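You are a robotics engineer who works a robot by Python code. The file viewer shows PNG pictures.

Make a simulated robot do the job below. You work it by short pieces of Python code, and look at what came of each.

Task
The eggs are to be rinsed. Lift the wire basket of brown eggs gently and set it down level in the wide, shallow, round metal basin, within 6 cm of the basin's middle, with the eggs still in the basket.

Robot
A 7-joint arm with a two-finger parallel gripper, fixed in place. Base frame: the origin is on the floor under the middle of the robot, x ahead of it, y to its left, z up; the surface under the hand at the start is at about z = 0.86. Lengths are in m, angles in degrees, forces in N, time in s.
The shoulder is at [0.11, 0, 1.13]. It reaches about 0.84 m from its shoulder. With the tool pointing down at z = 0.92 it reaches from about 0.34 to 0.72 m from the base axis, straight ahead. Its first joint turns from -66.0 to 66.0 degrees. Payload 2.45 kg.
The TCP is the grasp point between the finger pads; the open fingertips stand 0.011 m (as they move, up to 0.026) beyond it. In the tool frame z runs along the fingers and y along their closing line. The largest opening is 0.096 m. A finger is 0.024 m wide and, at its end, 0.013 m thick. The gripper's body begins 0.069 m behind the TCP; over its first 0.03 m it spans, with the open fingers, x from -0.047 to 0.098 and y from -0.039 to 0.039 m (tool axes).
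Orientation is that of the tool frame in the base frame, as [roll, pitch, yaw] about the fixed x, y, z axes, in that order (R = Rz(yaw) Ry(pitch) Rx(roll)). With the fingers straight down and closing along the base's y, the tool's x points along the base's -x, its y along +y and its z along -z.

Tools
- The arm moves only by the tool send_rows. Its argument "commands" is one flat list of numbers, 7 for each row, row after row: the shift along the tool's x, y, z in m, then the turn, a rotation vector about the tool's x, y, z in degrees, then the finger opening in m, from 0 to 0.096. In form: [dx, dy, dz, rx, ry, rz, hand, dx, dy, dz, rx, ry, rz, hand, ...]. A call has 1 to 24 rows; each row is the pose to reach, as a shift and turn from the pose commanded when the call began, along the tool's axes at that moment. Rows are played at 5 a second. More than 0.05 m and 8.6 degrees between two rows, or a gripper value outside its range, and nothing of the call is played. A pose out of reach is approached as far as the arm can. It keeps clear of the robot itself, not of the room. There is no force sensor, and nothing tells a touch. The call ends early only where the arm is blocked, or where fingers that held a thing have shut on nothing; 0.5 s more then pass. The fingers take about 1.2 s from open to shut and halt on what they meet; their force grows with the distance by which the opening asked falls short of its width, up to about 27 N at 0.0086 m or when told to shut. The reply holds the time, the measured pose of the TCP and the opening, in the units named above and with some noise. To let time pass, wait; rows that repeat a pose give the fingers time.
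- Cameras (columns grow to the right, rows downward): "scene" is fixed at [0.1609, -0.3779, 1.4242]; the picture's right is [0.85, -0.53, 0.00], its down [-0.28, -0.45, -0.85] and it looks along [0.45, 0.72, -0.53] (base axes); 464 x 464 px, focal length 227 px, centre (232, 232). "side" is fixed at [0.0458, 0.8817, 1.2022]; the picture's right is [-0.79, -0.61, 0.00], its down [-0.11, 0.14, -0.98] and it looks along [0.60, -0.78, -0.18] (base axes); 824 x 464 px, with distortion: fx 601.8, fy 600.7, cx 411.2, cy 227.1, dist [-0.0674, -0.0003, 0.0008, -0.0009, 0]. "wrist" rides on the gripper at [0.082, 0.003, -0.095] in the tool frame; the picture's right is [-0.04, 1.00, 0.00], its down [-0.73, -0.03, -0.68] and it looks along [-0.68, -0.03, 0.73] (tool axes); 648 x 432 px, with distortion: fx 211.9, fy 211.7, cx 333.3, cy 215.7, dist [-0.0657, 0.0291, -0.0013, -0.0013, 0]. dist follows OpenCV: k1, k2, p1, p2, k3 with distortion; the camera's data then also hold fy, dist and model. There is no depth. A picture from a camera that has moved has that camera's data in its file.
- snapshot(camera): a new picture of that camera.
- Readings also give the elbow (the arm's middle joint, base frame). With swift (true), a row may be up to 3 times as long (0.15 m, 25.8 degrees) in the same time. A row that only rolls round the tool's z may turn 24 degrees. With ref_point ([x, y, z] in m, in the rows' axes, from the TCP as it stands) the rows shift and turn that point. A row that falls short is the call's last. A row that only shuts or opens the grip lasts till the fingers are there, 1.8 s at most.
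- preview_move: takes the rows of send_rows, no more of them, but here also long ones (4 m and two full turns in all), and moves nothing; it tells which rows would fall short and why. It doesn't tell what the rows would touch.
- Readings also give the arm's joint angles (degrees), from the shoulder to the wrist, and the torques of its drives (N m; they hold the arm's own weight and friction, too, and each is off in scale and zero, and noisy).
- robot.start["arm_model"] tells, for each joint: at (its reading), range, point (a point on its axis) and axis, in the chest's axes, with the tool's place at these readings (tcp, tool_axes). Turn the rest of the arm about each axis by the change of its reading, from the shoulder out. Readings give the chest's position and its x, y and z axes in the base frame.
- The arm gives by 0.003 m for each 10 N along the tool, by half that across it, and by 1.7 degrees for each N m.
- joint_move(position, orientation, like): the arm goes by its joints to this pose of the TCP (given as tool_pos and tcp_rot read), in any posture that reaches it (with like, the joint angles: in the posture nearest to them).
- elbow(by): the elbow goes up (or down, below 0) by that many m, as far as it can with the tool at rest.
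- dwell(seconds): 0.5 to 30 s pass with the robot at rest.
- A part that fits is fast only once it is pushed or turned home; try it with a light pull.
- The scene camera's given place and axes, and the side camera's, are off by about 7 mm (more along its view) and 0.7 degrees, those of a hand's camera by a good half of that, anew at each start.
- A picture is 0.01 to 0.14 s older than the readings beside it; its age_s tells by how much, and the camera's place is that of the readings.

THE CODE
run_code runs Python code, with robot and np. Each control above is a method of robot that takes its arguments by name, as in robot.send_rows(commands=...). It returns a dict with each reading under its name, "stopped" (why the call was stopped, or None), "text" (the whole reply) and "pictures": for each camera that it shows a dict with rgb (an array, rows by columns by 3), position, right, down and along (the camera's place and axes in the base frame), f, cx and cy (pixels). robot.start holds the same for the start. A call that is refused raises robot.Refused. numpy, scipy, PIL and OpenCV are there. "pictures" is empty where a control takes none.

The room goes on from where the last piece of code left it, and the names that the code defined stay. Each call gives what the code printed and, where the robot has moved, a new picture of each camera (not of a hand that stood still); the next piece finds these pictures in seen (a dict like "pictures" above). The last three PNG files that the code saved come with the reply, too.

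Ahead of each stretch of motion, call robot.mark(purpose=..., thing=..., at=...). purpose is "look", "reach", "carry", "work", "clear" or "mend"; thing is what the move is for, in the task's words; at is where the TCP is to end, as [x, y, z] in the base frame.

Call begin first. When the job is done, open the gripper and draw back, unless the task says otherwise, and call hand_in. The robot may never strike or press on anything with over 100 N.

Request:
begin()

```text
The code runs in /workdir/runs/start0.
clock: 0.0
tool_pos: [0.2608, 0.2551, 1.1796]
tcp_rot: [180.0, 0.0, 179.9]
grip_width: 0.0961
joint angles: [-47.4, -4.6, 11.0, 111.1, 0.9, 73.5, 58.1]
joint torques: [-0.1, -5.12, -0.24, -4.82, 0.03, 0.02, -0.03]
elbow: [0.1084, 0.004, 1.4551]
chest position: [0.1097, -0.0004, 1.1309]
chest axes: [[1.0, 0.0004, 0.0], [-0.0004, 1.0, 0.0], [0.0, 0.0, 1.0]]
at 0 s; pictures: scene, wrist, side
```

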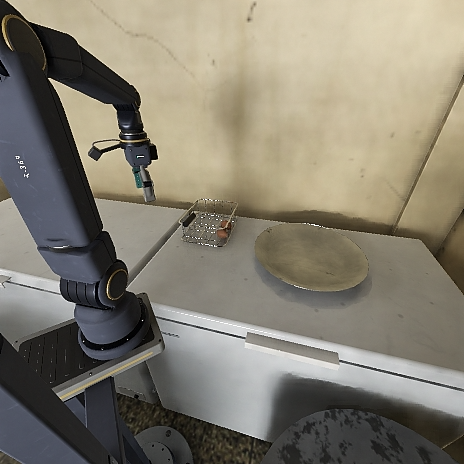

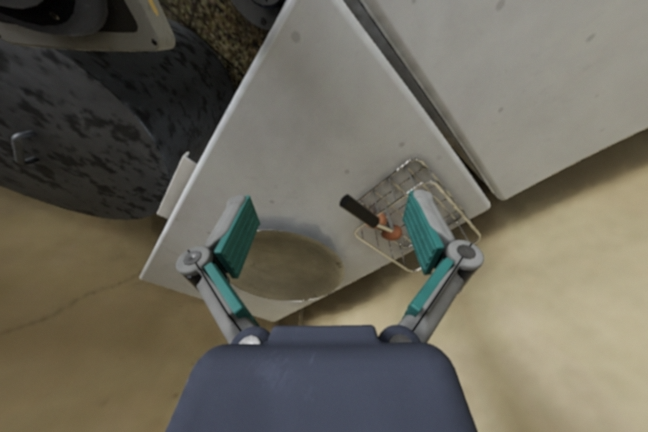

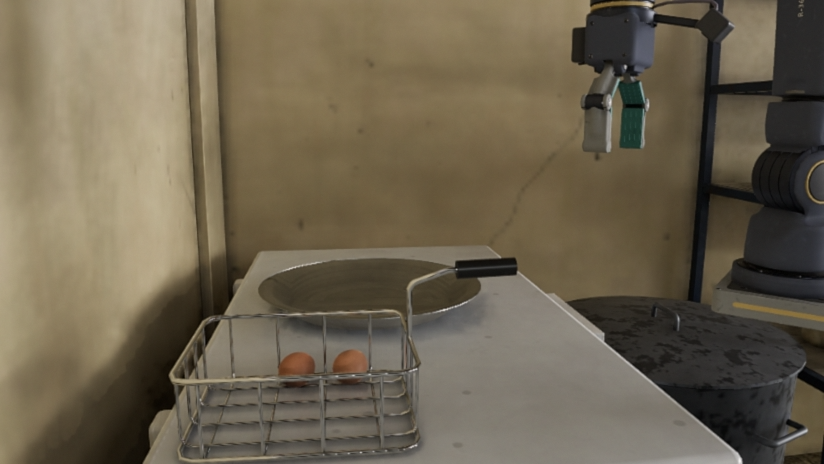

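```python
import cv2, json
from PIL import Image
S=robot.start
print({k:(v if k!='pictures' else None) for k,v in S.items()})
for n,p in S['pictures'].items():
    print(n,{k:v for k,v in p.items() if k!='rgb'})
def crop(p,box,s,name):
    im=Image.fromarray(p['rgb'] if isinstance(p,dict) else p).crop(box)
    im=im.resize((im.width*s,im.height*s),Image.BICUBIC); im.save(name)
P0=S['pictures']
crop(P0['scene'],(160,180,260,265),10,'a.png')
crop(P0['side'],(150,230,550,464),3,'b.png')
crop(P0['wrist'],(320,140,500,290),6,'c.png')
```

```text
{'stopped': None, 'text': 'clock: 0.0\ntool_pos: [0.2608, 0.2551, 1.1796]\ntcp_rot: [180.0, 0.0, 179.9]\ngrip_width: 0.0961\njoint angles: [-47.4, -4.6, 11.0, 111.1, 0.9, 73.5, 58.1]\njoint torques: [-0.1, -5.12, -0.24, -4.82, 0.03, 0.02, -0.03]\nelbow: [0.1084, 0.004, 1.4551]\nchest position: [0.1097, -0.0004, 1.1309]\nchest axes: [[1.0, 0.0004, 0.0], [-0.0004, 1.0, 0.0], [0.0, 0.0, 1.0]]', 'clock': 0.0, 'tool_pos': [0.2608, 0.2551, 1.1796], 'tcp_rot': [180.0, 0.0, 179.9], 'grip_width': 0.0961, 'joint angles': [-47.4, -4.6, 11.0, 111.1, 0.9, 73.5, 58.1], 'joint torques': [-0.1, -5.12, -0.24, -4.82, 0.03, 0.02, -0.03], 'elbow': [0.1084, 0.004, 1.4551], 'chest position': [0.1097, -0.0004, 1.1309], 'chest axes': [[1.0, 0.0004, 0.0], [-0.0004, 1.0, 0.0], [0.0, 0.0, 1.0]], 'pictures': None, 'arm_model': {'at': [-47.44, -4.64, 11.03, 111.07, 0.93, 73.49, 58.15], 'range': [[-64.0, 64.0], [-84.0, 118.0], [-147.0, 147.0], [2.0, 147.0], [-164.0, 164.0], [-115.0, 115.0], [-172.0, 172.0]], 'point': [[0.0, 0.0, -0.116], [0.0, 0.0, 0.0], [-0.0053, -0.0058, 0.0964], [-0.0032, 0.0044, 0.3235], [0.0488, 0.0889, 0.3231], [0.1511, 0.2538, 0.2656], [0.1511, 0.2538, 0.2006]], 'axis': [[0.0, 0.0, -1.0], [-0.7366, 0.6763, 0.0], [-0.0547, -0.0596, 0.9967],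 [-0.8519, 0.5234, -0.0155], [0.5056, 0.8146, -0.2842], [-0.8496, 0.5274, 0.0001], [0.0, 0.0, -1.0]], 'slides': [False, False, False, False, False, False, False], 'tcp': [0.1511, 0.2538, 0.049], 'tool_axes': [[-1.0, -0.0004, 0.0], [-0.0004, 1.0, 0.0], [0.0, 0.0, -1.0]]}}
scene {'position': array([ 0.1609, -0.3779,  1.4242]), 'right': array([ 0.8506, -0.5258,  0.    ]), 'down': array([-0.2784, -0.4504, -0.8483]), 'along': array([ 0.446 ,  0.7216, -0.5295]), 'f': 227.2, 'cx': 232.0, 'cy': 232.0, 'age_s': 0.02}
wrist {'position': array([0.1787, 0.2564, 1.2738]), 'right': array([ 0.0406,  0.9991, -0.0013]), 'down': array([ 0.7328, -0.029 ,  0.6798]), 'along': array([ 0.6792, -0.0285, -0.7334]), 'f': 211.9, 'cx': 333.3, 'cy': 215.7, 'fy': 211.7, 'dist': array([-0.0657,  0.0291, -0.0013, -0.0013,  0.    ]), 'model': 'radial', 'age_s': 0.031}
side {'position': array([0.0458, 0.8817, 1.2022]), 'right': array([-0.7891, -0.6143,  0.    ]), 'down': array([-0.1111,  0.1427, -0.9835]), 'along': array([ 0.6042, -0.776 , -0.1809]), 'f': 601.8, 'cx': 411.2, 'cy': 227.1, 'fy': 600.7, 'dist': array([-0.0674, -0.0003,  0.0008, -0.0009,  0.    ]), 'model': 'radial', 'age_s': 0.081}
at 0 s; pictures: a.png, b.png, c.png
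```

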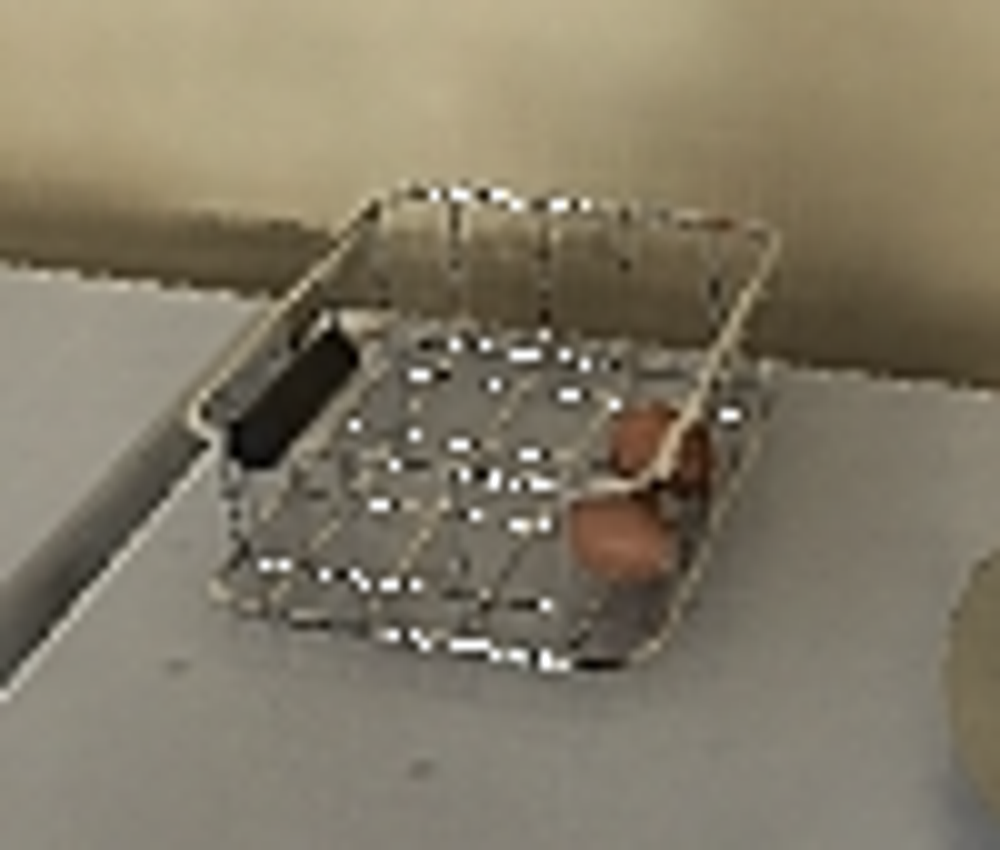

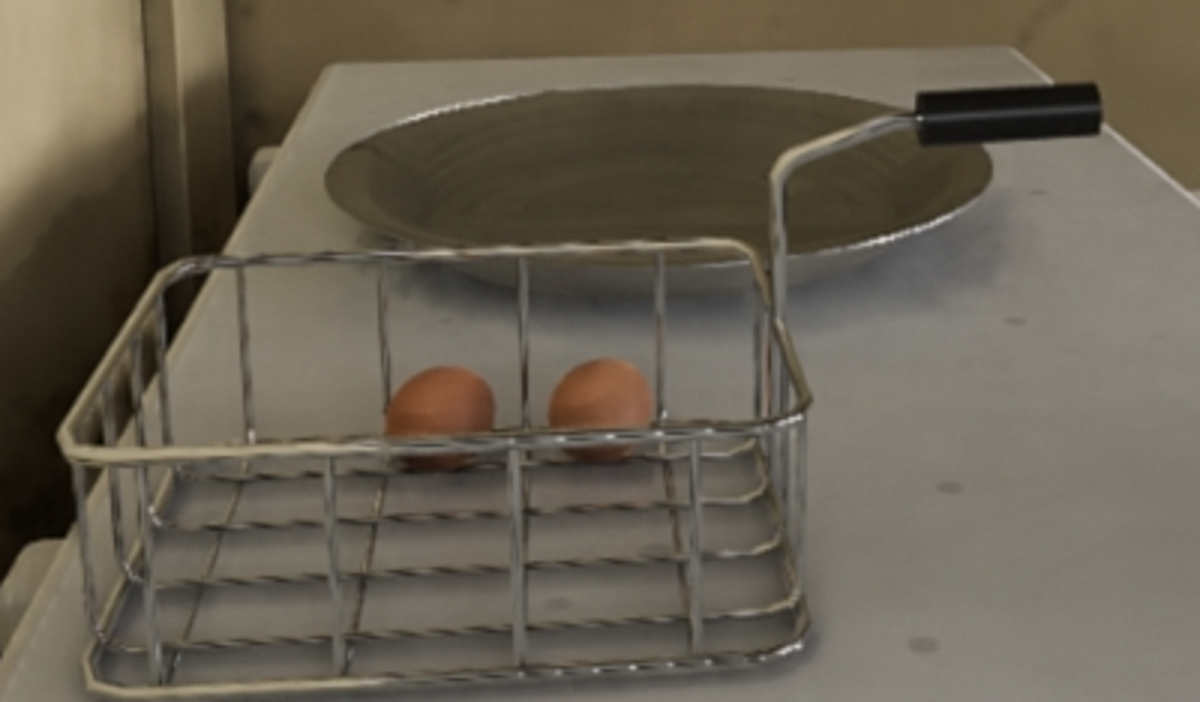

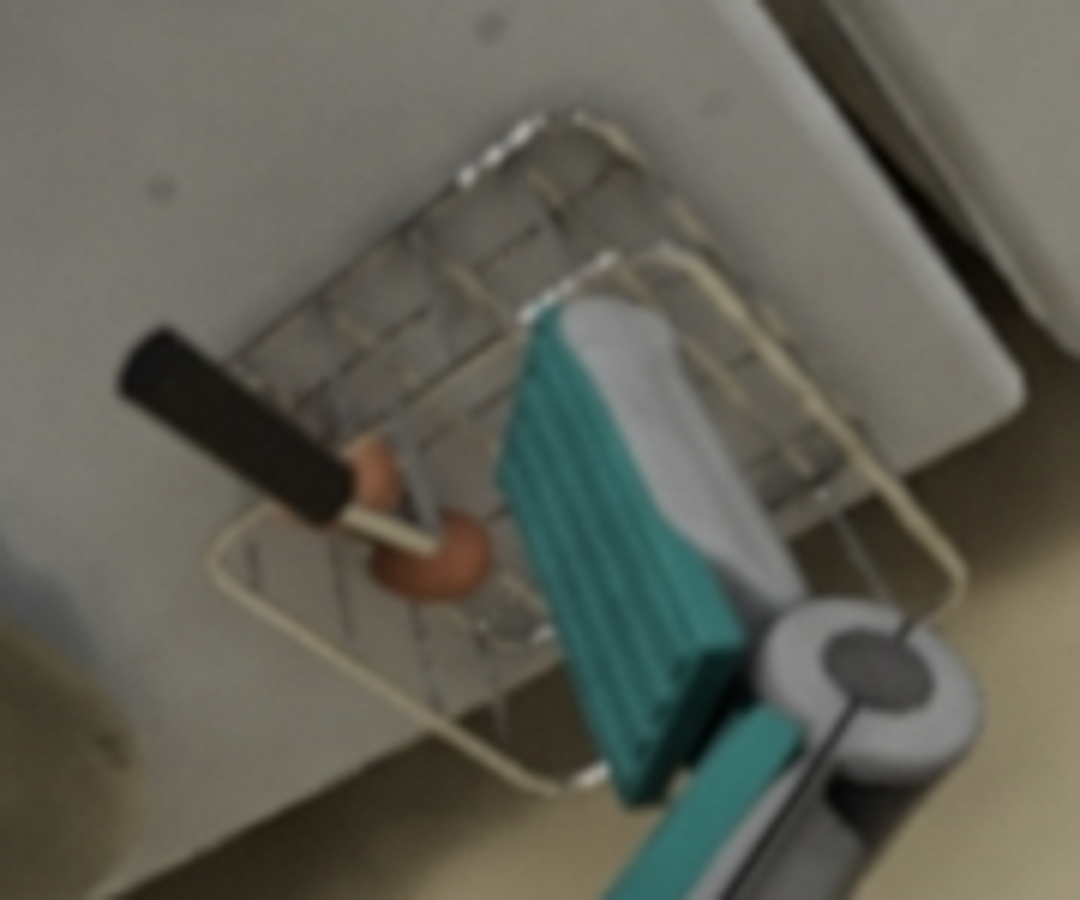

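```python
from scipy.optimize import least_squares
from scipy.spatial.transform import Rotation as Rot
np.set_printoptions(precision=4,suppress=True)
def KD(p):
    K=np.array([[p['f'],0,p['cx']],[0,p.get('fy',p['f']),p['cy']],[0,0,1.]])
    return K,np.array(p.get('dist',np.zeros(5)),float)
def ray(p,uv):
    K,D=KD(p)
    x,y=cv2.undistortPointsIter(np.array([[uv]],float),K,D,None,None,(3,100,1e-9))[0,0]
    d=x*p['right']+y*p['down']+p['along']
    return np.array(p['position']),d/np.linalg.norm(d)
def proj(p,X):
    X=np.atleast_2d(X)-p['position']
    C=np.stack([X@p['right'],X@p['down'],X@p['along']],1)
    K,D=KD(p)
    return cv2.projectPoints(C.astype(float),np.zeros(3),np.zeros(3),K,D)[0][:,0]
def tri(obs):
    A=np.zeros((3,3));b=np.zeros(3)
    for p,uv in obs:
        o,d=ray(p,uv);M=np.eye(3)-np.outer(d,d);A+=M;b+=M@o
    X=np.linalg.solve(A,b)
    return X,[np.round(proj(p,X)[0]-uv,1) for p,uv in obs]
def onz(p,uv,z):
    o,d=ray(p,uv);return o+d*(z-o[2])/d[2]
sc,sd,wr=P0['scene'],P0['side'],P0['wrist']
print('free',tri([(sc,(185,224.8)),(sd,(516.7,266)),(wr,(343.8,199.7))]))
print('inner',tri([(sc,(193.8,214.5)),(sd,(456,269.3)),(wr,(376.3,223.3))]))
print('bend',tri([(sd,(409.5,287)),(wr,(392.5,231.5))]))
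# top rim corners
print('near-left',tri([(sc,(179.5,221.5)),(sd,(419,366)),(wr,(431,181.5))]))
print('near-right',tri([(sc,(226,228)),(sd,(399,312)),(wr,(355,232.5))]))
print('far-right',tri([(sc,(237.5,203)),(sd,(209,318)),(wr,(411,272))]))
print('far-left',tri([(sc,(199,199.5)),(sd,(172,380)),(wr,(480.5,237))]))
print('bottom near-left',tri([(sc,(181.5,239.5)),(sd,(418,444)),(wr,(415,159))]))
crop(sc,(240,205,385,315),7,'a.png')
crop(sd,(240,240,530,345),4,'b.png')
crop(wr,(200,205,360,320),6,'c.png')
```

```text
free (array([0.3709, 0.2657, 1.0345]), [array([-0.5,  1.9]), array([-1.7, -4.1]), array([1.6, 0.7])])
inner (array([0.4237, 0.3172, 1.0337]), [array([-0.9,  2.4]), array([-2.9, -5. ]), array([1. , 1.4])])
bend (array([0.4631, 0.3519, 1.0097]), [array([-1.6, -1.9]), array([-0.4, -1.5])])
near-left (array([0.3977, 0.4247, 0.9589]), [array([-1.3,  2.5]), array([-4.9, -6.7]), array([1. , 1.6])])
near-right (array([0.5363, 0.2891, 0.9523]), [array([-1.9,  2.8]), array([-5.1, -4.9]), array([-0.6,  2. ])])
far-right (array([0.7084, 0.4591, 0.9522]), [array([-0.2,  2.3]), array([-0.9, -4.6]), array([1.7, 1.5])])
far-left (array([0.5671, 0.5957, 0.953 ]), [array([-0.4,  2.1]), array([-1.1, -3.8]), array([1.9, 2.3])])
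bottom near-left (array([0.3978, 0.4238, 0.8711]), [array([-0.7,  2.3]), array([-3.5, -6.9]), array([2.2, 0.5])])
at 0 s; pictures: a.png, b.png, c.png
```

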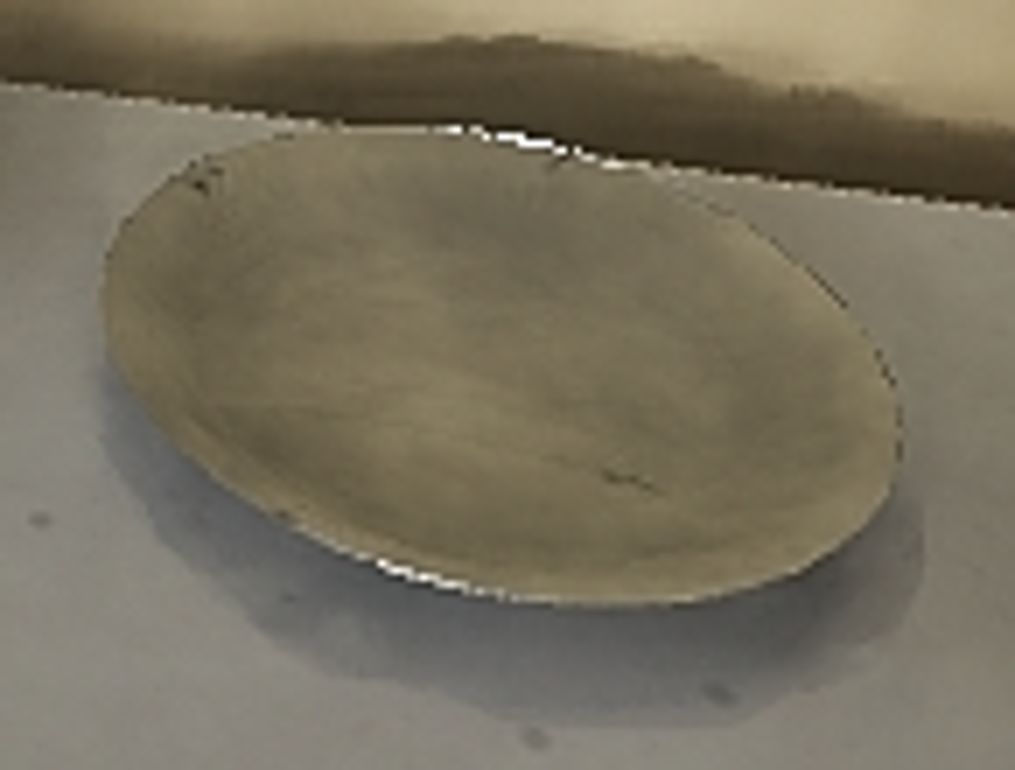

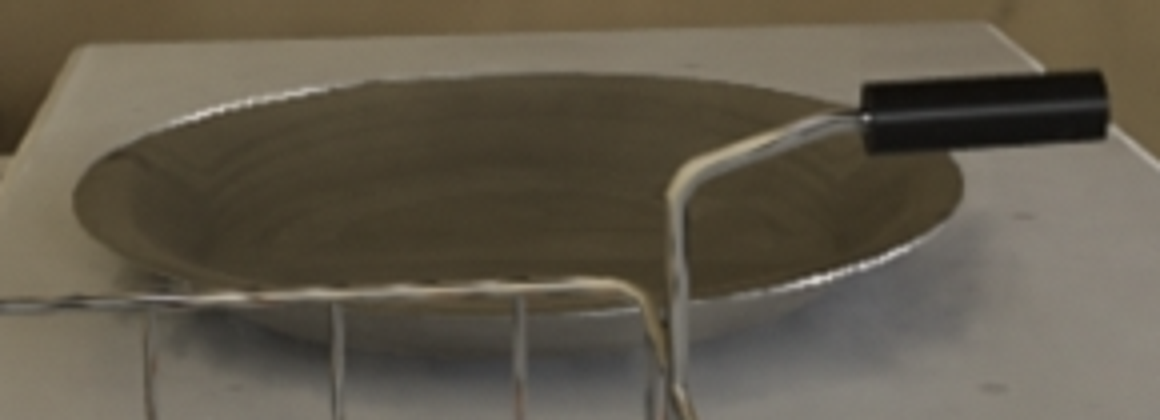

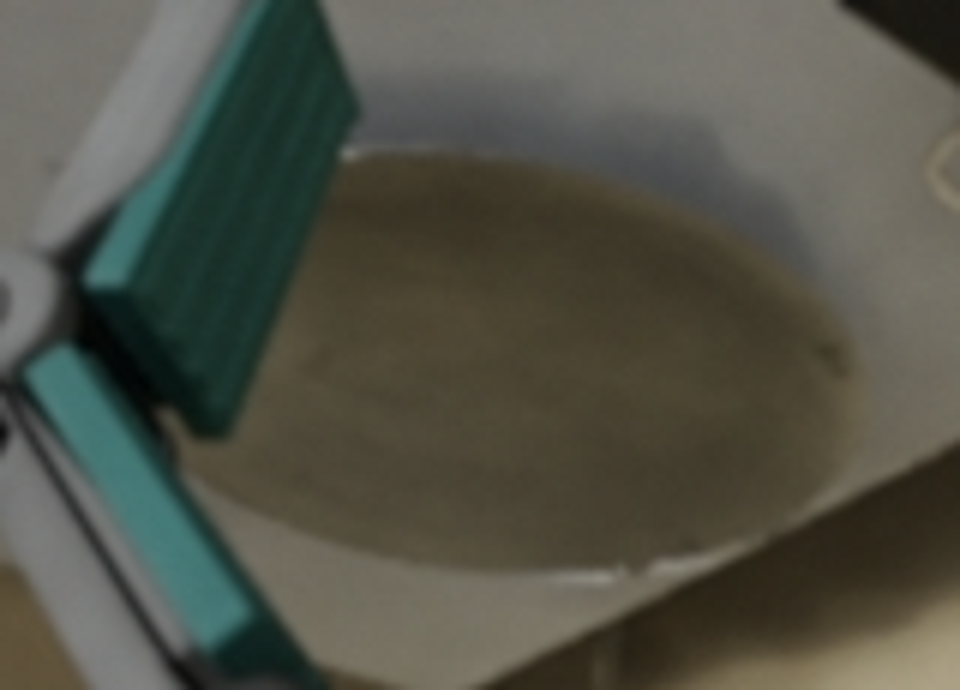

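```python
rim={'scene':[(240+x/7,205+y/7) for x,y in [(102,290),(125,222),(200,163),(300,130),(450,128),(600,160),(730,215),(820,280),(880,355),(902,440),(870,520),(800,570),(700,600),(600,605),(500,596),(400,572),(280,520),(190,455),(125,370)]],
'side':[(240+x/4,240+y/4) for x,y in [(73,200),(110,153),(200,115),(300,91),(450,75),(570,72),(700,80),(800,96),(963,180),(930,230),(850,268),(750,295),(560,314),(170,274),(100,240)]],
'wrist':[(200+x/6,205+y/6) for x,y in [(350,153),(450,150),(560,163),(660,195),(760,250),(830,315),(865,395),(840,475),(770,533),(680,566),(580,577),(450,568),(330,540),(220,495)]]}
pts={
'free':dict(scene=(185,224.8),side=(516.7,266),wrist=(343.8,199.7)),
'inner':dict(scene=(193.8,214.5),side=(456,269.5),wrist=(376.3,223.3)),
's1':dict(scene=(177.8,246.5),side=(457.3,445),wrist=(401.7,144.2)),
's2':dict(scene=(202,257),side=(466.3,392.7),wrist=(346.8,171.3)),
's3':dict(scene=(245.7,279),side=(488.3,337)),
's4':dict(scene=(316.4,310.4),side=(495.7,294)),
'cb':dict(scene=(420,239),side=(259.5,251.5)),
'cf':dict(wrist=(139,278),side=(487,246)),
'nl':dict(scene=(179.5,221.5),side=(419,366),wrist=(431,181.5)),
'nr':dict(scene=(226,228),side=(399,312),wrist=(355,232.5)),
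'fr':dict(scene=(237.5,203),side=(209,318),wrist=(411,272)),
'fl':dict(scene=(199,199.5),side=(172,380),wrist=(480.5,237)),
'e1':dict(scene=(222.3,233.8),side=(350.7,366.7)),
'e2':dict(scene=(226,225),side=(296.7,369.7),wrist=(392,232.7)),
}
def adj(p,v):
    R=Rot.from_rotvec(np.radians(v[3:])).as_matrix()
    q=dict(p);q['position']=p['position']+v[:3]
    for k in('right','down','along'):q[k]=R@p[k]
    return q
names=list(pts);cams=['scene','side','wrist']
X0=np.array([tri([(P0[c],uv) for c,uv in pts[n].items()])[0] for n in names])
th=np.linspace(0,2*np.pi,721)
def curve_d(C,uv):
    a=C[:-1];b=C[1:];d=b-a
    t=np.clip(((uv-a)*d).sum(1)/(d*d).sum(1),0,1);e=uv-(a+t[:,None]*d);n=np.linalg.norm(e,axis=1);i=n.argmin()
    return n[i]*np.sign(d[i,0]*e[i,1]-d[i,1]*e[i,0])
def res(x):
    r=[];Q={c:adj(P0[c],x[6*i:6*i+6]) for i,c in enumerate(cams)}
    for i,c in enumerate(cams):
        s=0.55 if c=='wrist' else 1
        r+=list(x[6*i:6*i+3]/(0.005*s))+list(x[6*i+3:6*i+6]/(0.45*s))
    cx,cy,cz,R=x[18:22];X=x[22:].reshape(-1,3)
    for n,Xi in zip(names,X):
        s=2 if n in('nl','nr','fr','fl','cb','cf') else 0.7
        for c,uv in pts[n].items(): r+=list((proj(Q[c],Xi)[0]-uv)/s)
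        if n[0]=='s' or n[0]=='c': r.append((Xi[2]-X[2][2])/(0.001 if n[0]=='s' else 0.004))
    r.append((X[2][2]-0.86)/0.005)
    C=np.stack([cx+R*np.cos(th),cy+R*np.sin(th),cz+0*th],1)
    for c in cams:
        Cp=proj(Q[c],C)
        r+=[curve_d(Cp,np.array(uv))/1.0 for uv in rim[c]]
    return np.array(r)
x0=np.r_[np.zeros(18),0.73,0.0,0.92,0.2,X0.ravel()]
sol=least_squares(res,x0,x_scale='jac');x=sol.x
print(sol.cost,len(sol.fun));print(x[:18].reshape(3,6));print('basin',x[18:22])
XX=dict(zip(names,x[22:].reshape(-1,3)))
for n in names:print(n,XX[n])
Q={c:adj(P0[c],x[6*i:6*i+6]) for i,c in enumerate(cams)}
offs={c:x[6*i:6*i+6] for i,c in enumerate(cams)}
T=np.array(S['tool_pos'])
for c in cams:
    print(c,proj(Q[c],[T+[0,0.0545,-0.011],T+[0,-0.0545,-0.011]]),proj(P0[c],[T+[0,0.0545,-0.011],T+[0,-0.0545,-0.011]]))
crop(sd,(560,0,750,170),5,'a.png')
crop(sc,(80,120,180,215),9,'b.png')
```

```text
10.392593398800843 147
[[ 0.0007  0.0004 -0.0005 -0.8158 -0.0325  0.4917]
 [ 0.004   0.0018  0.0015 -0.155  -0.0061 -0.384 ]
 [-0.0014 -0.0007 -0.0004  0.0373 -0.0628  0.065 ]]
basin [0.7759 0.0615 0.8978 0.206 ]
free [0.3694 0.2631 1.0326]
inner [0.4209 0.3151 1.0312]
s1 [0.3669 0.3885 0.8604]
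s2 [0.4267 0.2762 0.8603]
s3 [0.5051 0.088  0.8606]
s4 [ 0.6146 -0.1286  0.8604]
cb [ 1.3095 -0.1001  0.8592]
cf [ 0.8645 -0.5216  0.8598]
nl [0.394  0.4223 0.9556]
nr [0.5293 0.2872 0.9507]
fr [0.706  0.4568 0.9495]
fl [0.5661 0.5937 0.9514]
e1 [0.5585 0.3489 0.8856]
e2 [0.6063 0.399  0.8859]
scene [[139.9034 187.6178]
 [149.3513 201.0999]] [[139.065  191.4544]
 [148.6267 204.7884]]
side [[598.2509 155.8709]
 [633.1473 151.5009]] [[598.1852 152.7133]
 [633.7871 148.5128]]
wrist [[423.8047 197.1045]
 [252.757  202.29  ]] [[423.4077 195.1326]
 [251.5844 200.4649]]
at 0 s; pictures: a.png, b.png
```

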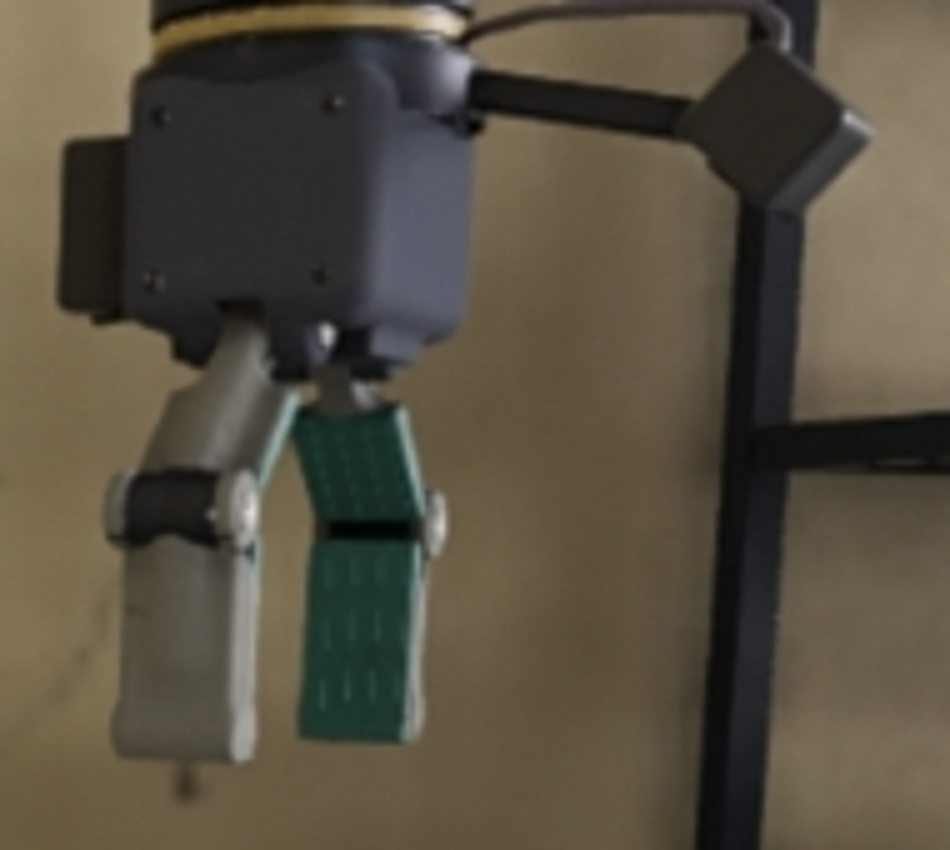

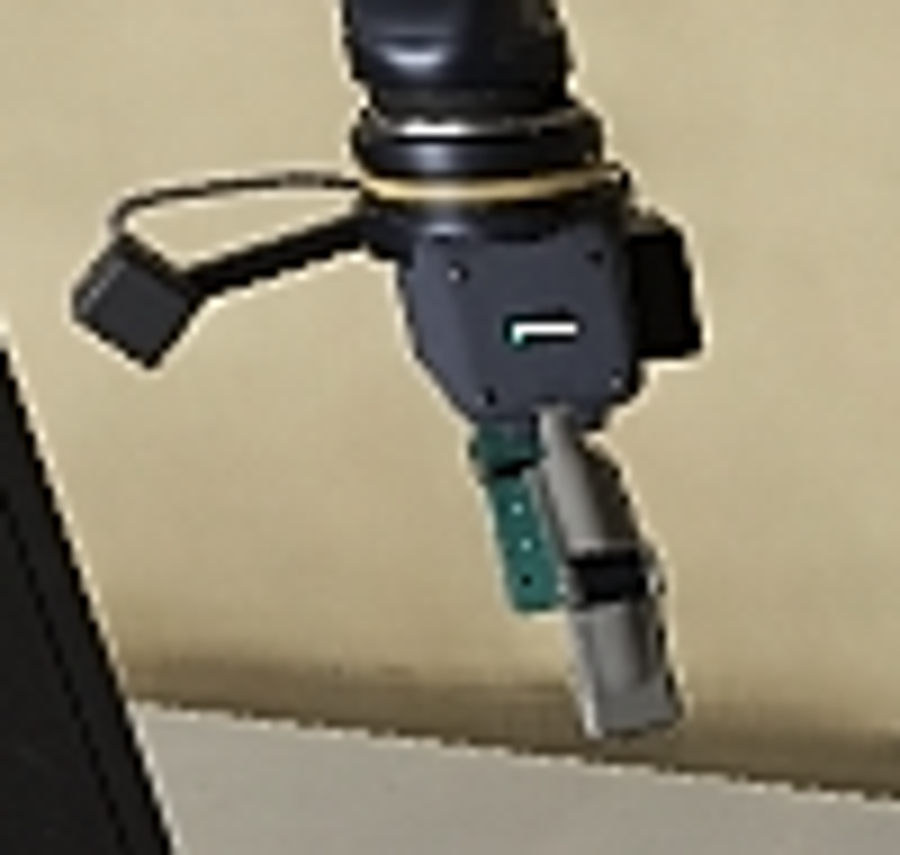

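```python
known=[('side',T+[0,0.0545,-0.011],(596.8,152)),('side',T+[0,-0.048,-0.011],(630.5,148.2)),
       ('scene',T+[0,0.048,-0.011],(139.8,187.7)),('scene',T+[0,-0.060,-0.011],(150.6,201.2))]
def res2(x):
    Qq={c:adj(P0[c],x[6*i:6*i+6]) for i,c in enumerate(cams)}
    return np.r_[res(x),np.concatenate([(proj(Qq[c],X)[0]-uv)/1.0 for c,X,uv in known])]
sol=least_squares(res2,x,x_scale='jac');x=sol.x
print(sol.cost,sol.fun[-8:]);print(x[:18].reshape(3,6));print('basin',x[18:22])
XX=dict(zip(names,x[22:].reshape(-1,3)))
for n in names:print(n,XX[n])
Q={c:adj(P0[c],x[6*i:6*i+6]) for i,c in enumerate(cams)}
offs={c:x[6*i:6*i+6].copy() for i,c in enumerate(cams)}
basin=x[18:22].copy()
ctr=np.mean([XX[k] for k in('nl','nr','fr','fl')],0);print('ctr',ctr)
ax=(XX['fr']+XX['fl']-XX['nl']-XX['nr']);print(np.degrees(np.arctan2(ax[1],ax[0])))
ax=XX['inner']-XX['free'];print(np.degrees(np.arctan2(ax[1],ax[0])),np.linalg.norm(ax))
ax=ctr-XX['free'];print(np.degrees(np.arctan2(ax[1],ax[0])),np.linalg.norm(ax[:2]))

def Rof(e): return Rot.from_euler('xyz',e,degrees=True)
def Rtool(az,up=0,roll=0):
    a=np.radians(az);z=np.array([np.cos(a),np.sin(a),0]);y=np.array([0,0,1.]);xx=np.cross(y,z)
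    return Rot.from_matrix(np.stack([xx,y,z],1))*Rot.from_rotvec([-np.radians(up),0,0])*Rot.from_rotvec([0,0,np.radians(roll)])
def rows(p0,R0,poses):
    out=[]
    for p,R,g in poses:
        out+=list(R0.inv().apply(np.array(p)-p0))+list(np.degrees((R0.inv()*R).as_rotvec()))+[g]
    return [float(v) for v in out]
cp=np.array(S['tool_pos']);cR=Rof(S['tcp_rot'])
u=np.array([1,1,0])/2**.5;l=np.array([-1,1,0])/2**.5;Z=np.array([0,0,1.])
G=XX['inner']-0.028*u
print(G,Rtool(45).as_euler('xyz',degrees=True))
pre=G+0.05*l-0.01*u
D=np.r_[basin[:2],G[2]]-0.207*u
r=robot.preview_move(commands=rows(cp,cR,[(pre,Rtool(45),.096),(G,Rtool(45),.096),(G+0.08*Z,Rtool(45,5),.096),(D+0.08*Z,Rtool(45,5),.096),(D,Rtool(45),.096),(D-0.1*u,Rtool(45),.096)]))
print(r['text'])
```

```text
12.141430432426318 [ 0.3581  0.307  -0.0947  0.3485  0.7313 -0.1382 -0.5292 -0.1394]
[[ 0.0001  0.0007 -0.0018 -0.8806  0.0569  0.4759]
 [ 0.0031  0.0008 -0.0019 -0.1234 -0.0648 -0.3902]
 [-0.0027 -0.0008 -0.0022  0.0267  0.0059  0.0536]]
basin [0.7747 0.0612 0.8949 0.206 ]
free [0.3683 0.2629 1.0296]
inner [0.4197 0.315  1.0282]
s1 [0.3657 0.3885 0.8575]
s2 [0.4256 0.2761 0.8574]
s3 [0.5039 0.0881 0.8577]
s4 [ 0.6136 -0.1288  0.8575]
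cb [ 1.3082 -0.1007  0.8564]
cf [ 0.8637 -0.5227  0.8568]
nl [0.3927 0.4222 0.9528]
nr [0.5281 0.287  0.9478]
fr [0.7046 0.4564 0.9468]
fl [0.5645 0.5933 0.9488]
e1 [0.5573 0.3486 0.8828]
e2 [0.605  0.3987 0.8832]
ctr [0.5475 0.4397 0.9491]
44.34742592709751
45.39616212034406 0.07320709354912594
44.627173581451814 0.251738698304922
[0.3999 0.2952 1.0282] [ 90.   0. 135.]
would fall short: row 1, 2, 3, 4, 5, 6 (row 1: joint 1, 4 at its end (1 is at the shoulder); short by 0.1 m and 51.0 degrees; another posture of the arm reaches the last pose)
at 0 s; pictures: scene, wrist, side
```

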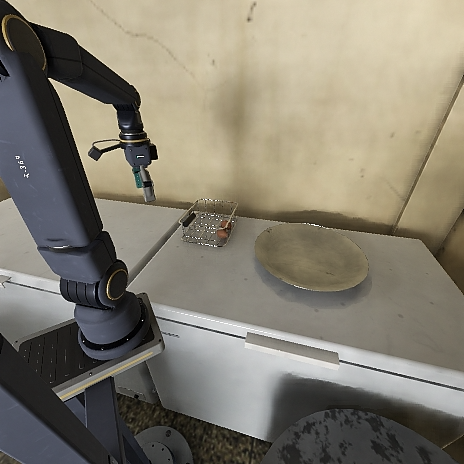

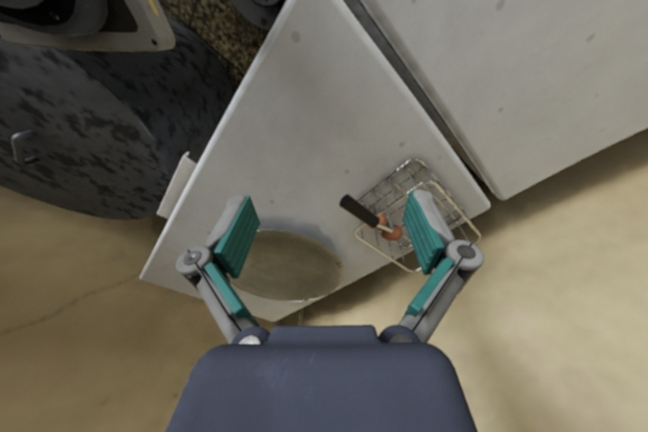

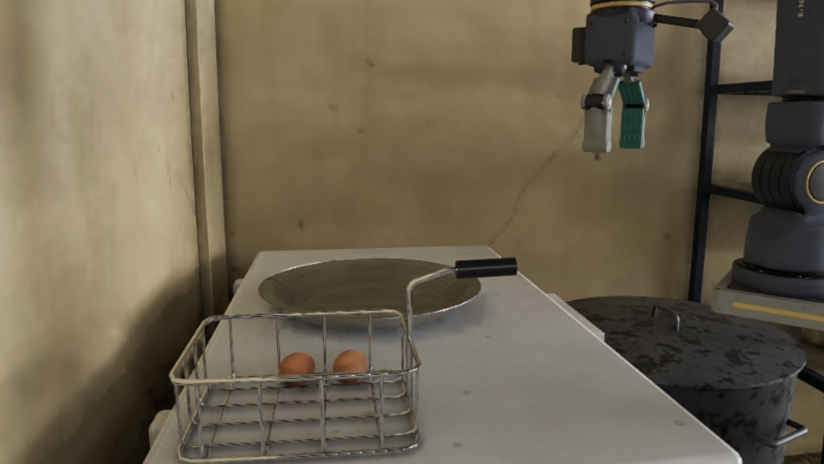

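```python
AM=S['arm_model'];CH=np.array(S['chest position'])
print('platform',tri([(Q['scene'],(146,293)),(Q['side'],(714,287)),(Q['wrist'],(175,42))]), onz(Q['scene'],(163,342),0.97), onz(Q['scene'],(146,293),0.97))
# finger geometry from side picture (far finger, inner face at y=-0.048)
def ony(p,uv,y):
    o,d=ray(p,uv);return o+d*(y-o[1])/d[1]
for nm,uv,yy in [('pad tip',(560+352/5,740/5),-0.048),('pad rear',(560+365/5,542/5),-0.048),('prox lo',(560+368/5,520/5),-0.046)]:
    print(nm,ony(Q['side'],uv,T[1]+yy)-T)
def onx(p,uv,xx):
    o,d=ray(p,uv);return o+d*(xx-o[0])/d[0]
for nm,uv in [('pad tip',(560+352/5,740/5)),('pad rear',(560+365/5,542/5)),('prox lo',(560+368/5,520/5)),('prox hi',(560+340/5,408/5))]:
    print(nm,onx(Q['side'],uv,T[0])-T)
def boxpts(x0,x1,y0,y1,z0,z1,n=4):
    return np.array(np.meshgrid(np.linspace(x0,x1,n),np.linspace(y0,y1,n),np.linspace(z0,z1,n))).reshape(3,-1).T
HP=[boxpts(-.047,.035,-.039,.039,-.14,-.069,6),boxpts(.075,.12,-.02,.025,-.135,-.085)]
for s in(1,-1):
    HP.append(boxpts(-.014,.014,s*.048,s*.063,-.035,.011,5))
    for t in np.linspace(0,1,8): HP.append(boxpts(-.014,.014,s*(.048-.036*t),s*(.06-.036*t),-.03-.04*t,-.032-.04*t,3))
HP=np.vstack(HP)
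def segd(P,a,b):
    d=b-a;t=np.clip((P-a)@d/(d@d),0,1);return np.linalg.norm(P-a-t[:,None]*d,axis=1)
bend=XX['inner']+0.055*u-0.018*Z
segs=[(XX['free'],XX['inner'],.011),(XX['inner'],bend,.004),(bend,bend-0.15*Z,.004),(XX['nl'],XX['nr'],.005),(XX['nl'],XX['fl'],.005)]
def clear(p,R):
    P=R.apply(HP)+p
    return min(segd(P,a,b).min()-r for a,b,r in segs)
LW=0.2166
def wristof(p,R): return p-R.apply([0,0,LW])
def bez(P,t):
    P=[np.array(q,float) for q in P]
    while len(P)>1:P=[a*(1-t)+b*t for a,b in zip(P[:-1],P[1:])]
    return P[0]
def slerp(A,B,t): return A*Rot.from_rotvec((A.inv()*B).as_rotvec()*t)
def ease(t): return t*t*(3-2*t)
AZ=40
Rg=Rtool(AZ)
pre=G+0.045*l-0.004*u
w0=wristof(cp,cR);w1=wristof(pre,Rg)
path=[]
N=20
for i in range(1,N+1):
    t=ease(i/N);R=slerp(cR,Rg,t)
    w=bez([w0,(w0+w1)/2+0.075*l-0.02*u,w1],t)
    p=w+R.apply([0,0,LW]);path.append((p,R,.096))
    print(i,p,'lat %.3f along %.3f'%((p-G)@l,(p-G)@u),'w %.3f'%np.linalg.norm(w-CH),'waz %.0f'%np.degrees(np.arctan2(w[1],w[0]-CH[0])),'clr %.3f'%clear(p,R))
print(robot.preview_move(commands=rows(cp,cR,path+[(G,Rg,.096)]))['text'])
```

```text
platform (array([0.1838, 0.0786, 0.9852]), [array([-1.2, -1.9]), array([-0.7,  6. ]), array([-6.3,  2.1])]) [ 0.1831 -0.0682  0.97  ] [0.1856 0.0863 0.97  ]
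pad tip [ 0.0001 -0.048  -0.0104]
pad rear [-0.0004 -0.048   0.033 ]
prox lo [-0.0014 -0.046   0.0377]
pad tip [-0.     -0.0478 -0.0104]
pad rear [ 0.     -0.0492  0.033 ]
prox lo [ 0.     -0.0505  0.0378]
prox hi [ 0.     -0.0274  0.0608]
1 [0.2605 0.2574 1.1769] lat 0.072 along -0.125 w 0.396 waz 60 clr 0.160
2 [0.2596 0.2641 1.1695] lat 0.077 along -0.121 w 0.389 waz 60 clr 0.155
3 [0.2588 0.2743 1.1583] lat 0.085 along -0.115 w 0.379 waz 61 clr 0.143
4 [0.2583 0.2872 1.1444] lat 0.095 along -0.106 w 0.366 waz 63 clr 0.129
5 [0.2589 0.302  1.1289] lat 0.105 along -0.095 w 0.351 waz 64 clr 0.116
6 [0.2609 0.3175 1.1131] lat 0.114 along -0.083 w 0.335 waz 66 clr 0.103
7 [0.2647 0.3327 1.0978] lat 0.122 along -0.069 w 0.317 waz 67 clr 0.093
8 [0.2703 0.3466 1.0839] lat 0.128 along -0.055 w 0.300 waz 68 clr 0.088
9 [0.2776 0.358  1.0717] lat 0.131 along -0.042 w 0.283 waz 69 clr 0.086
10 [0.2866 0.3664 1.0616] lat 0.131 along -0.030 w 0.268 waz 70 clr 0.087
11 [0.2966 0.3712 1.0535] lat 0.127 along -0.019 w 0.254 waz 70 clr 0.075
12 [0.3074 0.3722 1.0472] lat 0.120 along -0.011 w 0.243 waz 70 clr 0.063
13 [0.3184 0.3697 1.0424] lat 0.110 along -0.005 w 0.235 waz 70 clr 0.052
14 [0.3291 0.3641 1.0386] lat 0.099 along -0.001 w 0.229 waz 69 clr 0.043
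15 [0.339  0.3564 1.0357] lat 0.086 along 0.000 w 0.227 waz 68 clr 0.034
16 [0.3478 0.3475 1.0332] lat 0.074 along 0.000 w 0.226 waz 67 clr 0.028
17 [0.3551 0.3387 1.0312] lat 0.063 along -0.001 w 0.227 waz 66 clr 0.022
18 [0.3606 0.3312 1.0296] lat 0.053 along -0.002 w 0.228 waz 65 clr 0.021
19 [0.3641 0.326  1.0286] lat 0.047 along -0.004 w 0.230 waz 64 clr 0.022
20 [0.3653 0.3242 1.0282] lat 0.045 along -0.004 w 0.230 waz 64 clr 0.022
would fall short: row 14, 15, 16, 17, 18, 19, 20, 21 (row 14: joint 1, 4 at its end (1 is at the shoulder); short by 0.009 m and 5.0 degrees; no clear posture reaches the last pose from here; it does with the tool turned by [7.0, -8.0, 11.0] degrees about the base axes)
at 0 s; pictures: scene, wrist, side
```

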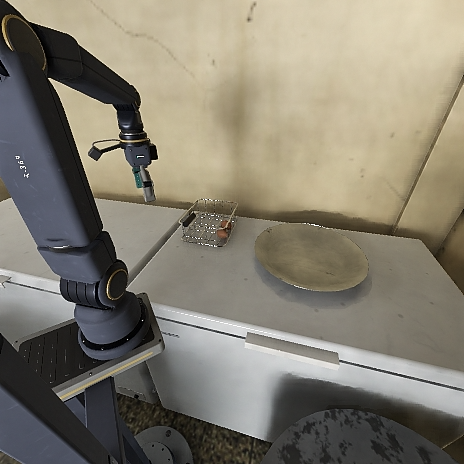

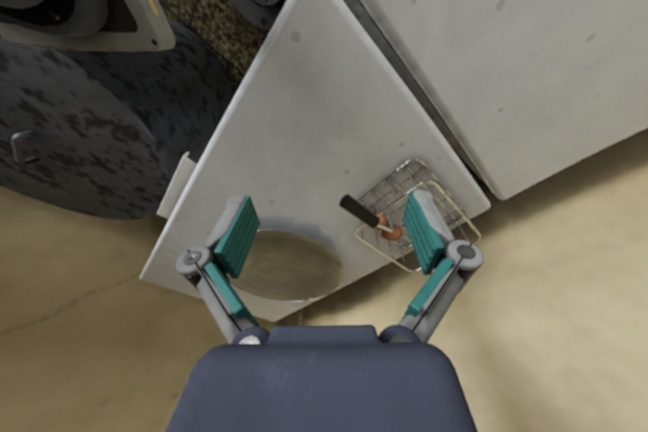

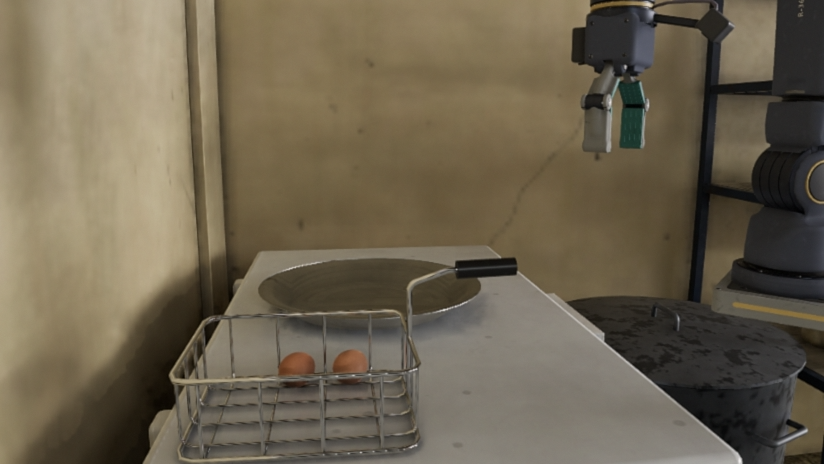

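```python
A_=np.array(AM['axis']);Pt=np.array(AM['point']);q0=np.array(AM['at']);RG=np.array(AM['range'])
def fk(q,all=False):
    R=Rot.identity();t=np.zeros(3);ps=[]
    for i in range(7):
        ps.append(R.apply(Pt[i])+t+CH)
        Ri=Rot.from_rotvec(A_[i]/np.linalg.norm(A_[i])*np.radians(q[i]-q0[i]))
        t=t+R.apply(Pt[i]-Ri.apply(Pt[i]));R=R*Ri
    p=R.apply(AM['tcp'])+t+CH;Rt=R*Rot.from_matrix(np.array(AM['tool_axes']).T)
    return (p,Rt,ps) if all else (p,Rt)
for e in(111,130,140,145,147):
    q=q0.copy();q[3]=e;print(e,np.linalg.norm(fk(q,True)[2][5]-CH))
def ik(p,R,qs,wt=1e-4):
    def f(q):
        pp,RR=fk(q);return np.r_[(pp-p)*10,(R.inv()*RR).as_rotvec(),wt*(q-qs)]
    s=least_squares(f,np.clip(qs,RG[:,0]+.01,RG[:,1]-.01),bounds=(RG[:,0],RG[:,1]))
    return s.x,np.linalg.norm(s.fun[:3])/10,np.degrees(np.linalg.norm(s.fun[3:6]))
for az in(15,25,35,45,55,65,75):
    q,e1,e2=ik(G,Rtool(az),np.array([-45,50,0,140,0,-100,90.]));print(az,np.round(q),round(e1,4),round(e2,2),wristof(G,Rtool(az)))
```

```text
111 0.3975187763093386
130 0.31322237259870983
140 0.26532570741638545
145 0.24063014269907734
147 0.230629491470796
15 [ -52.   50.   20.  138.   50. -106.   86.] 0.0 0.0 [0.1907 0.2391 1.0282]
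25 [ -50.   50.   15.  144.   36. -107.   88.] 0.0 0.0 [0.2036 0.2036 1.0282]
35 [ -47.   50.    9.  147.   19. -108.   89.] 0.0005 0.35 [0.2225 0.1709 1.0282]
45 [ -39.   52.    7.  147.   -2. -111.   84.] 0.0036 2.32 [0.2468 0.142  1.0282]
55 [ -40.   50.   -5.  147.  -19. -108.   88.] 0.001 0.7 [0.2757 0.1177 1.0282]
65 [ -41.   50.  -14.  144.  -35. -106.   92.] 0.0 0.0 [0.3084 0.0989 1.0282]
75 [ -39.   50.  -19.  139.  -49. -106.   94.] 0.0 0.0 [0.3439 0.086  1.0282]
at 0 s; pictures: none, as the robot has not moved
```

```python
AZ=23
Rg=Rtool(AZ)
G=XX['inner']-0.026*u-Rg.apply([0,0,0.0043]);G[2]=1.0287
pre=G+0.042*l-0.012*u
Rp=Rtool(AZ)
w0=wristof(cp,cR);w1=wristof(pre,Rp)
path=[]
N=20
for i in range(1,N+1):
    s=i/N;t=0.35*s+0.65*ease(s);R=slerp(cR,Rp,t)
    w=bez([w0,(w0+w1)/2+0.05*l+0.015*u,w1],t)
    p=w+R.apply([0,0,LW]);path.append((p,R,.096))
    print(i,p,'lat %.3f along %.3f'%((p-G)@l,(p-G)@u),'w %.3f'%np.linalg.norm(w-CH),'waz %.0f'%np.degrees(np.arctan2(w[1],w[0]-CH[0])),'clr %.3f'%clear(p,R))
print(np.degrees((cR.inv()*Rp).magnitude()),clear(G,Rg),G)
def Rz(a): return Rot.from_euler('z',a,degrees=True)
off=np.r_[(ctr-G)[:2],0];print(off)
Dn=np.r_[basin[:2],G[2]]-Rz(-35).apply(off)
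mid=CH*[1,1,0]+Rz(-22).apply((G-CH)*[1,1,0])*1.07+Z*(G[2]+.08)
print(robot.preview_move(commands=rows(cp,cR,path[1::2]+[(G,Rg,.096),(G+0.04*Z,Rtool(AZ,4),.096),(G+0.07*Z+0.005*u,Rtool(AZ,4),.096),(mid,Rtool(AZ-20,4),.096),(Dn+.08*Z,Rtool(AZ-35,4),.096),(Dn,Rtool(AZ-35),.096)]))['text'])
```

```text
1 [0.2619 0.2631 1.1716] lat 0.073 along -0.118 w 0.392 waz 60 clr 0.156
2 [0.2638 0.274  1.1609] lat 0.080 along -0.109 w 0.385 waz 61 clr 0.143
3 [0.2666 0.287  1.1483] lat 0.087 along -0.098 w 0.375 waz 62 clr 0.128
4 [0.2704 0.3015 1.1346] lat 0.094 along -0.085 w 0.364 waz 63 clr 0.113
5 [0.2754 0.3166 1.1205] lat 0.102 along -0.071 w 0.352 waz 65 clr 0.098
6 [0.2815 0.3314 1.1068] lat 0.108 along -0.056 w 0.340 waz 66 clr 0.084
7 [0.2886 0.3452 1.0939] lat 0.112 along -0.041 w 0.327 waz 68 clr 0.075
8 [0.2966 0.3571 1.0824] lat 0.115 along -0.027 w 0.315 waz 69 clr 0.071
9 [0.3052 0.3666 1.0724] lat 0.116 along -0.015 w 0.303 waz 70 clr 0.071
10 [0.3139 0.3732 1.064 ] lat 0.114 along -0.004 w 0.292 waz 72 clr 0.073
11 [0.3224 0.3765 1.057 ] lat 0.111 along 0.005 w 0.283 waz 73 clr 0.073
12 [0.3304 0.3765 1.0515] lat 0.105 along 0.010 w 0.275 waz 74 clr 0.063
13 [0.3376 0.3734 1.0469] lat 0.098 along 0.013 w 0.268 waz 75 clr 0.055
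14 [0.3438 0.3676 1.0432] lat 0.089 along 0.014 w 0.263 waz 76 clr 0.050
15 [0.3488 0.3597 1.04  ] lat 0.080 along 0.011 w 0.260 waz 76 clr 0.046
16 [0.3527 0.3504 1.0371] lat 0.071 along 0.008 w 0.258 waz 77 clr 0.043
17 [0.3555 0.3405 1.0345] lat 0.062 along 0.003 w 0.257 waz 77 clr 0.042
18 [0.3574 0.3309 1.0322] lat 0.054 along -0.003 w 0.257 waz 77 clr 0.042
19 [0.3586 0.3225 1.0302] lat 0.047 along -0.008 w 0.258 waz 78 clr 0.044
20 [0.3592 0.3161 1.0287] lat 0.042 along -0.012 w 0.258 waz 78 clr 0.044
107.68787445382281 0.018136590975007645 [0.3974 0.2949 1.0287]
[0.1501 0.1448 0.    ]
would fall short: row 14, 15, 16 (row 14: joint 1, 2, 4 at its end (1 is at the shoulder); short by 0.062 m and 8.0 degrees; another posture of the arm reaches the last pose)
at 0 s; pictures: scene, wrist, side
```

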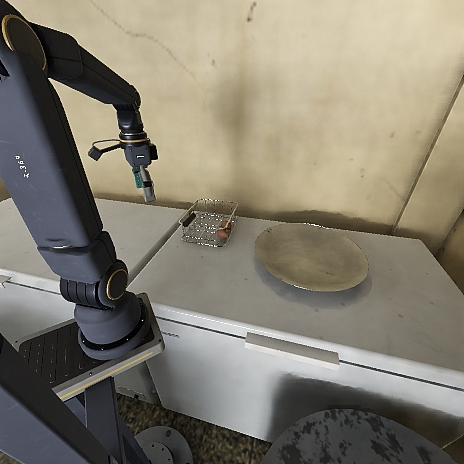

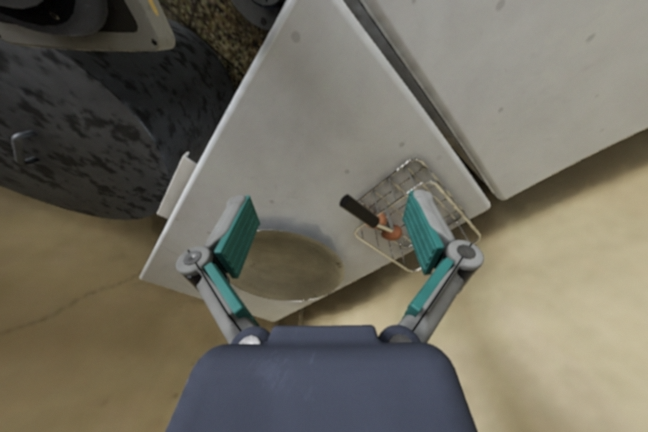

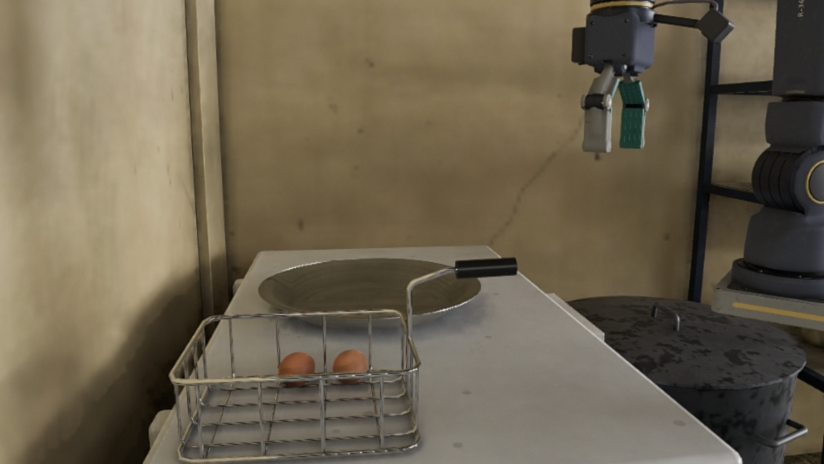

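```python
def carry(G,AZ,dyaw,up=4,N=8,h=.075,bulge=0.01):
    Dn=np.r_[basin[:2],G[2]]-Rz(dyaw).apply(off)
    a=(G-CH)[:2];b=(Dn-CH)[:2]
    r0,r1=np.linalg.norm(a),np.linalg.norm(b);t0,t1=np.arctan2(a[1],a[0]),np.arctan2(b[1],b[0])
    out=[(G+0.03*Z,Rtool(AZ,up),.096)]
    for i in range(1,N+1):
        t=i/N;r=r0+(r1-r0)*t+bulge*np.sin(np.pi*t);th_=t0+(t1-t0)*t
        out.append((np.array([CH[0]+r*np.cos(th_),CH[1]+r*np.sin(th_),G[2]+0.03+(h-.03)*min(1,t*3)]),Rtool(AZ+dyaw*t,up),.096))
    out.append((Dn,Rtool(AZ+dyaw),.096))
    return out
for dy in(-35,-45,-25):
    c=carry(G,AZ,dy)
    print([round(np.linalg.norm(wristof(p,R)-CH),3) for p,R,g in c])
    r=robot.preview_move(commands=rows(cp,cR,path[1::2]+[(G,Rg,.096)]+c));print(dy,r['text'])
print(r.keys())
```

```text
[np.float64(0.245), np.float64(0.246), np.float64(0.248), np.float64(0.251), np.float64(0.256), np.float64(0.259), np.float64(0.261), np.float64(0.261), np.float64(0.262), np.float64(0.278)]
-35 would fall short: row 15, 16, 17, 18, 19, 20, 21 (row 15: joint 1, 2 at its end (1 is at the shoulder); short by 0.032 m and 3.0 degrees; another posture of the arm reaches the last pose)
[np.float64(0.245), np.float64(0.251), np.float64(0.257), np.float64(0.265), np.float64(0.274), np.float64(0.282), np.float64(0.288), np.float64(0.293), np.float64(0.298), np.float64(0.312)]
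-45 would fall short: row 15, 16, 17, 18, 19, 20, 21 (row 15: joint 1, 2 at its end (1 is at the shoulder); short by 0.006 m and 1.0 degrees; another posture of the arm reaches the last pose)
[np.float64(0.245), np.float64(0.243), np.float64(0.242), np.float64(0.243), np.float64(0.247), np.float64(0.249), np.float64(0.251), np.float64(0.253), np.float64(0.255), np.float64(0.271)]
-25 would fall short: row 14, 15, 16, 17, 18, 19, 20, 21 (row 14: joint 1, 2, 4 at its end (1 is at the shoulder); short by 0.01 m and 0.0 degrees; another posture of the arm reaches the last pose)
dict_keys(['stopped', 'text', 'would fall short', 'pictures'])
at 0 s; pictures: scene, wrist, side
```

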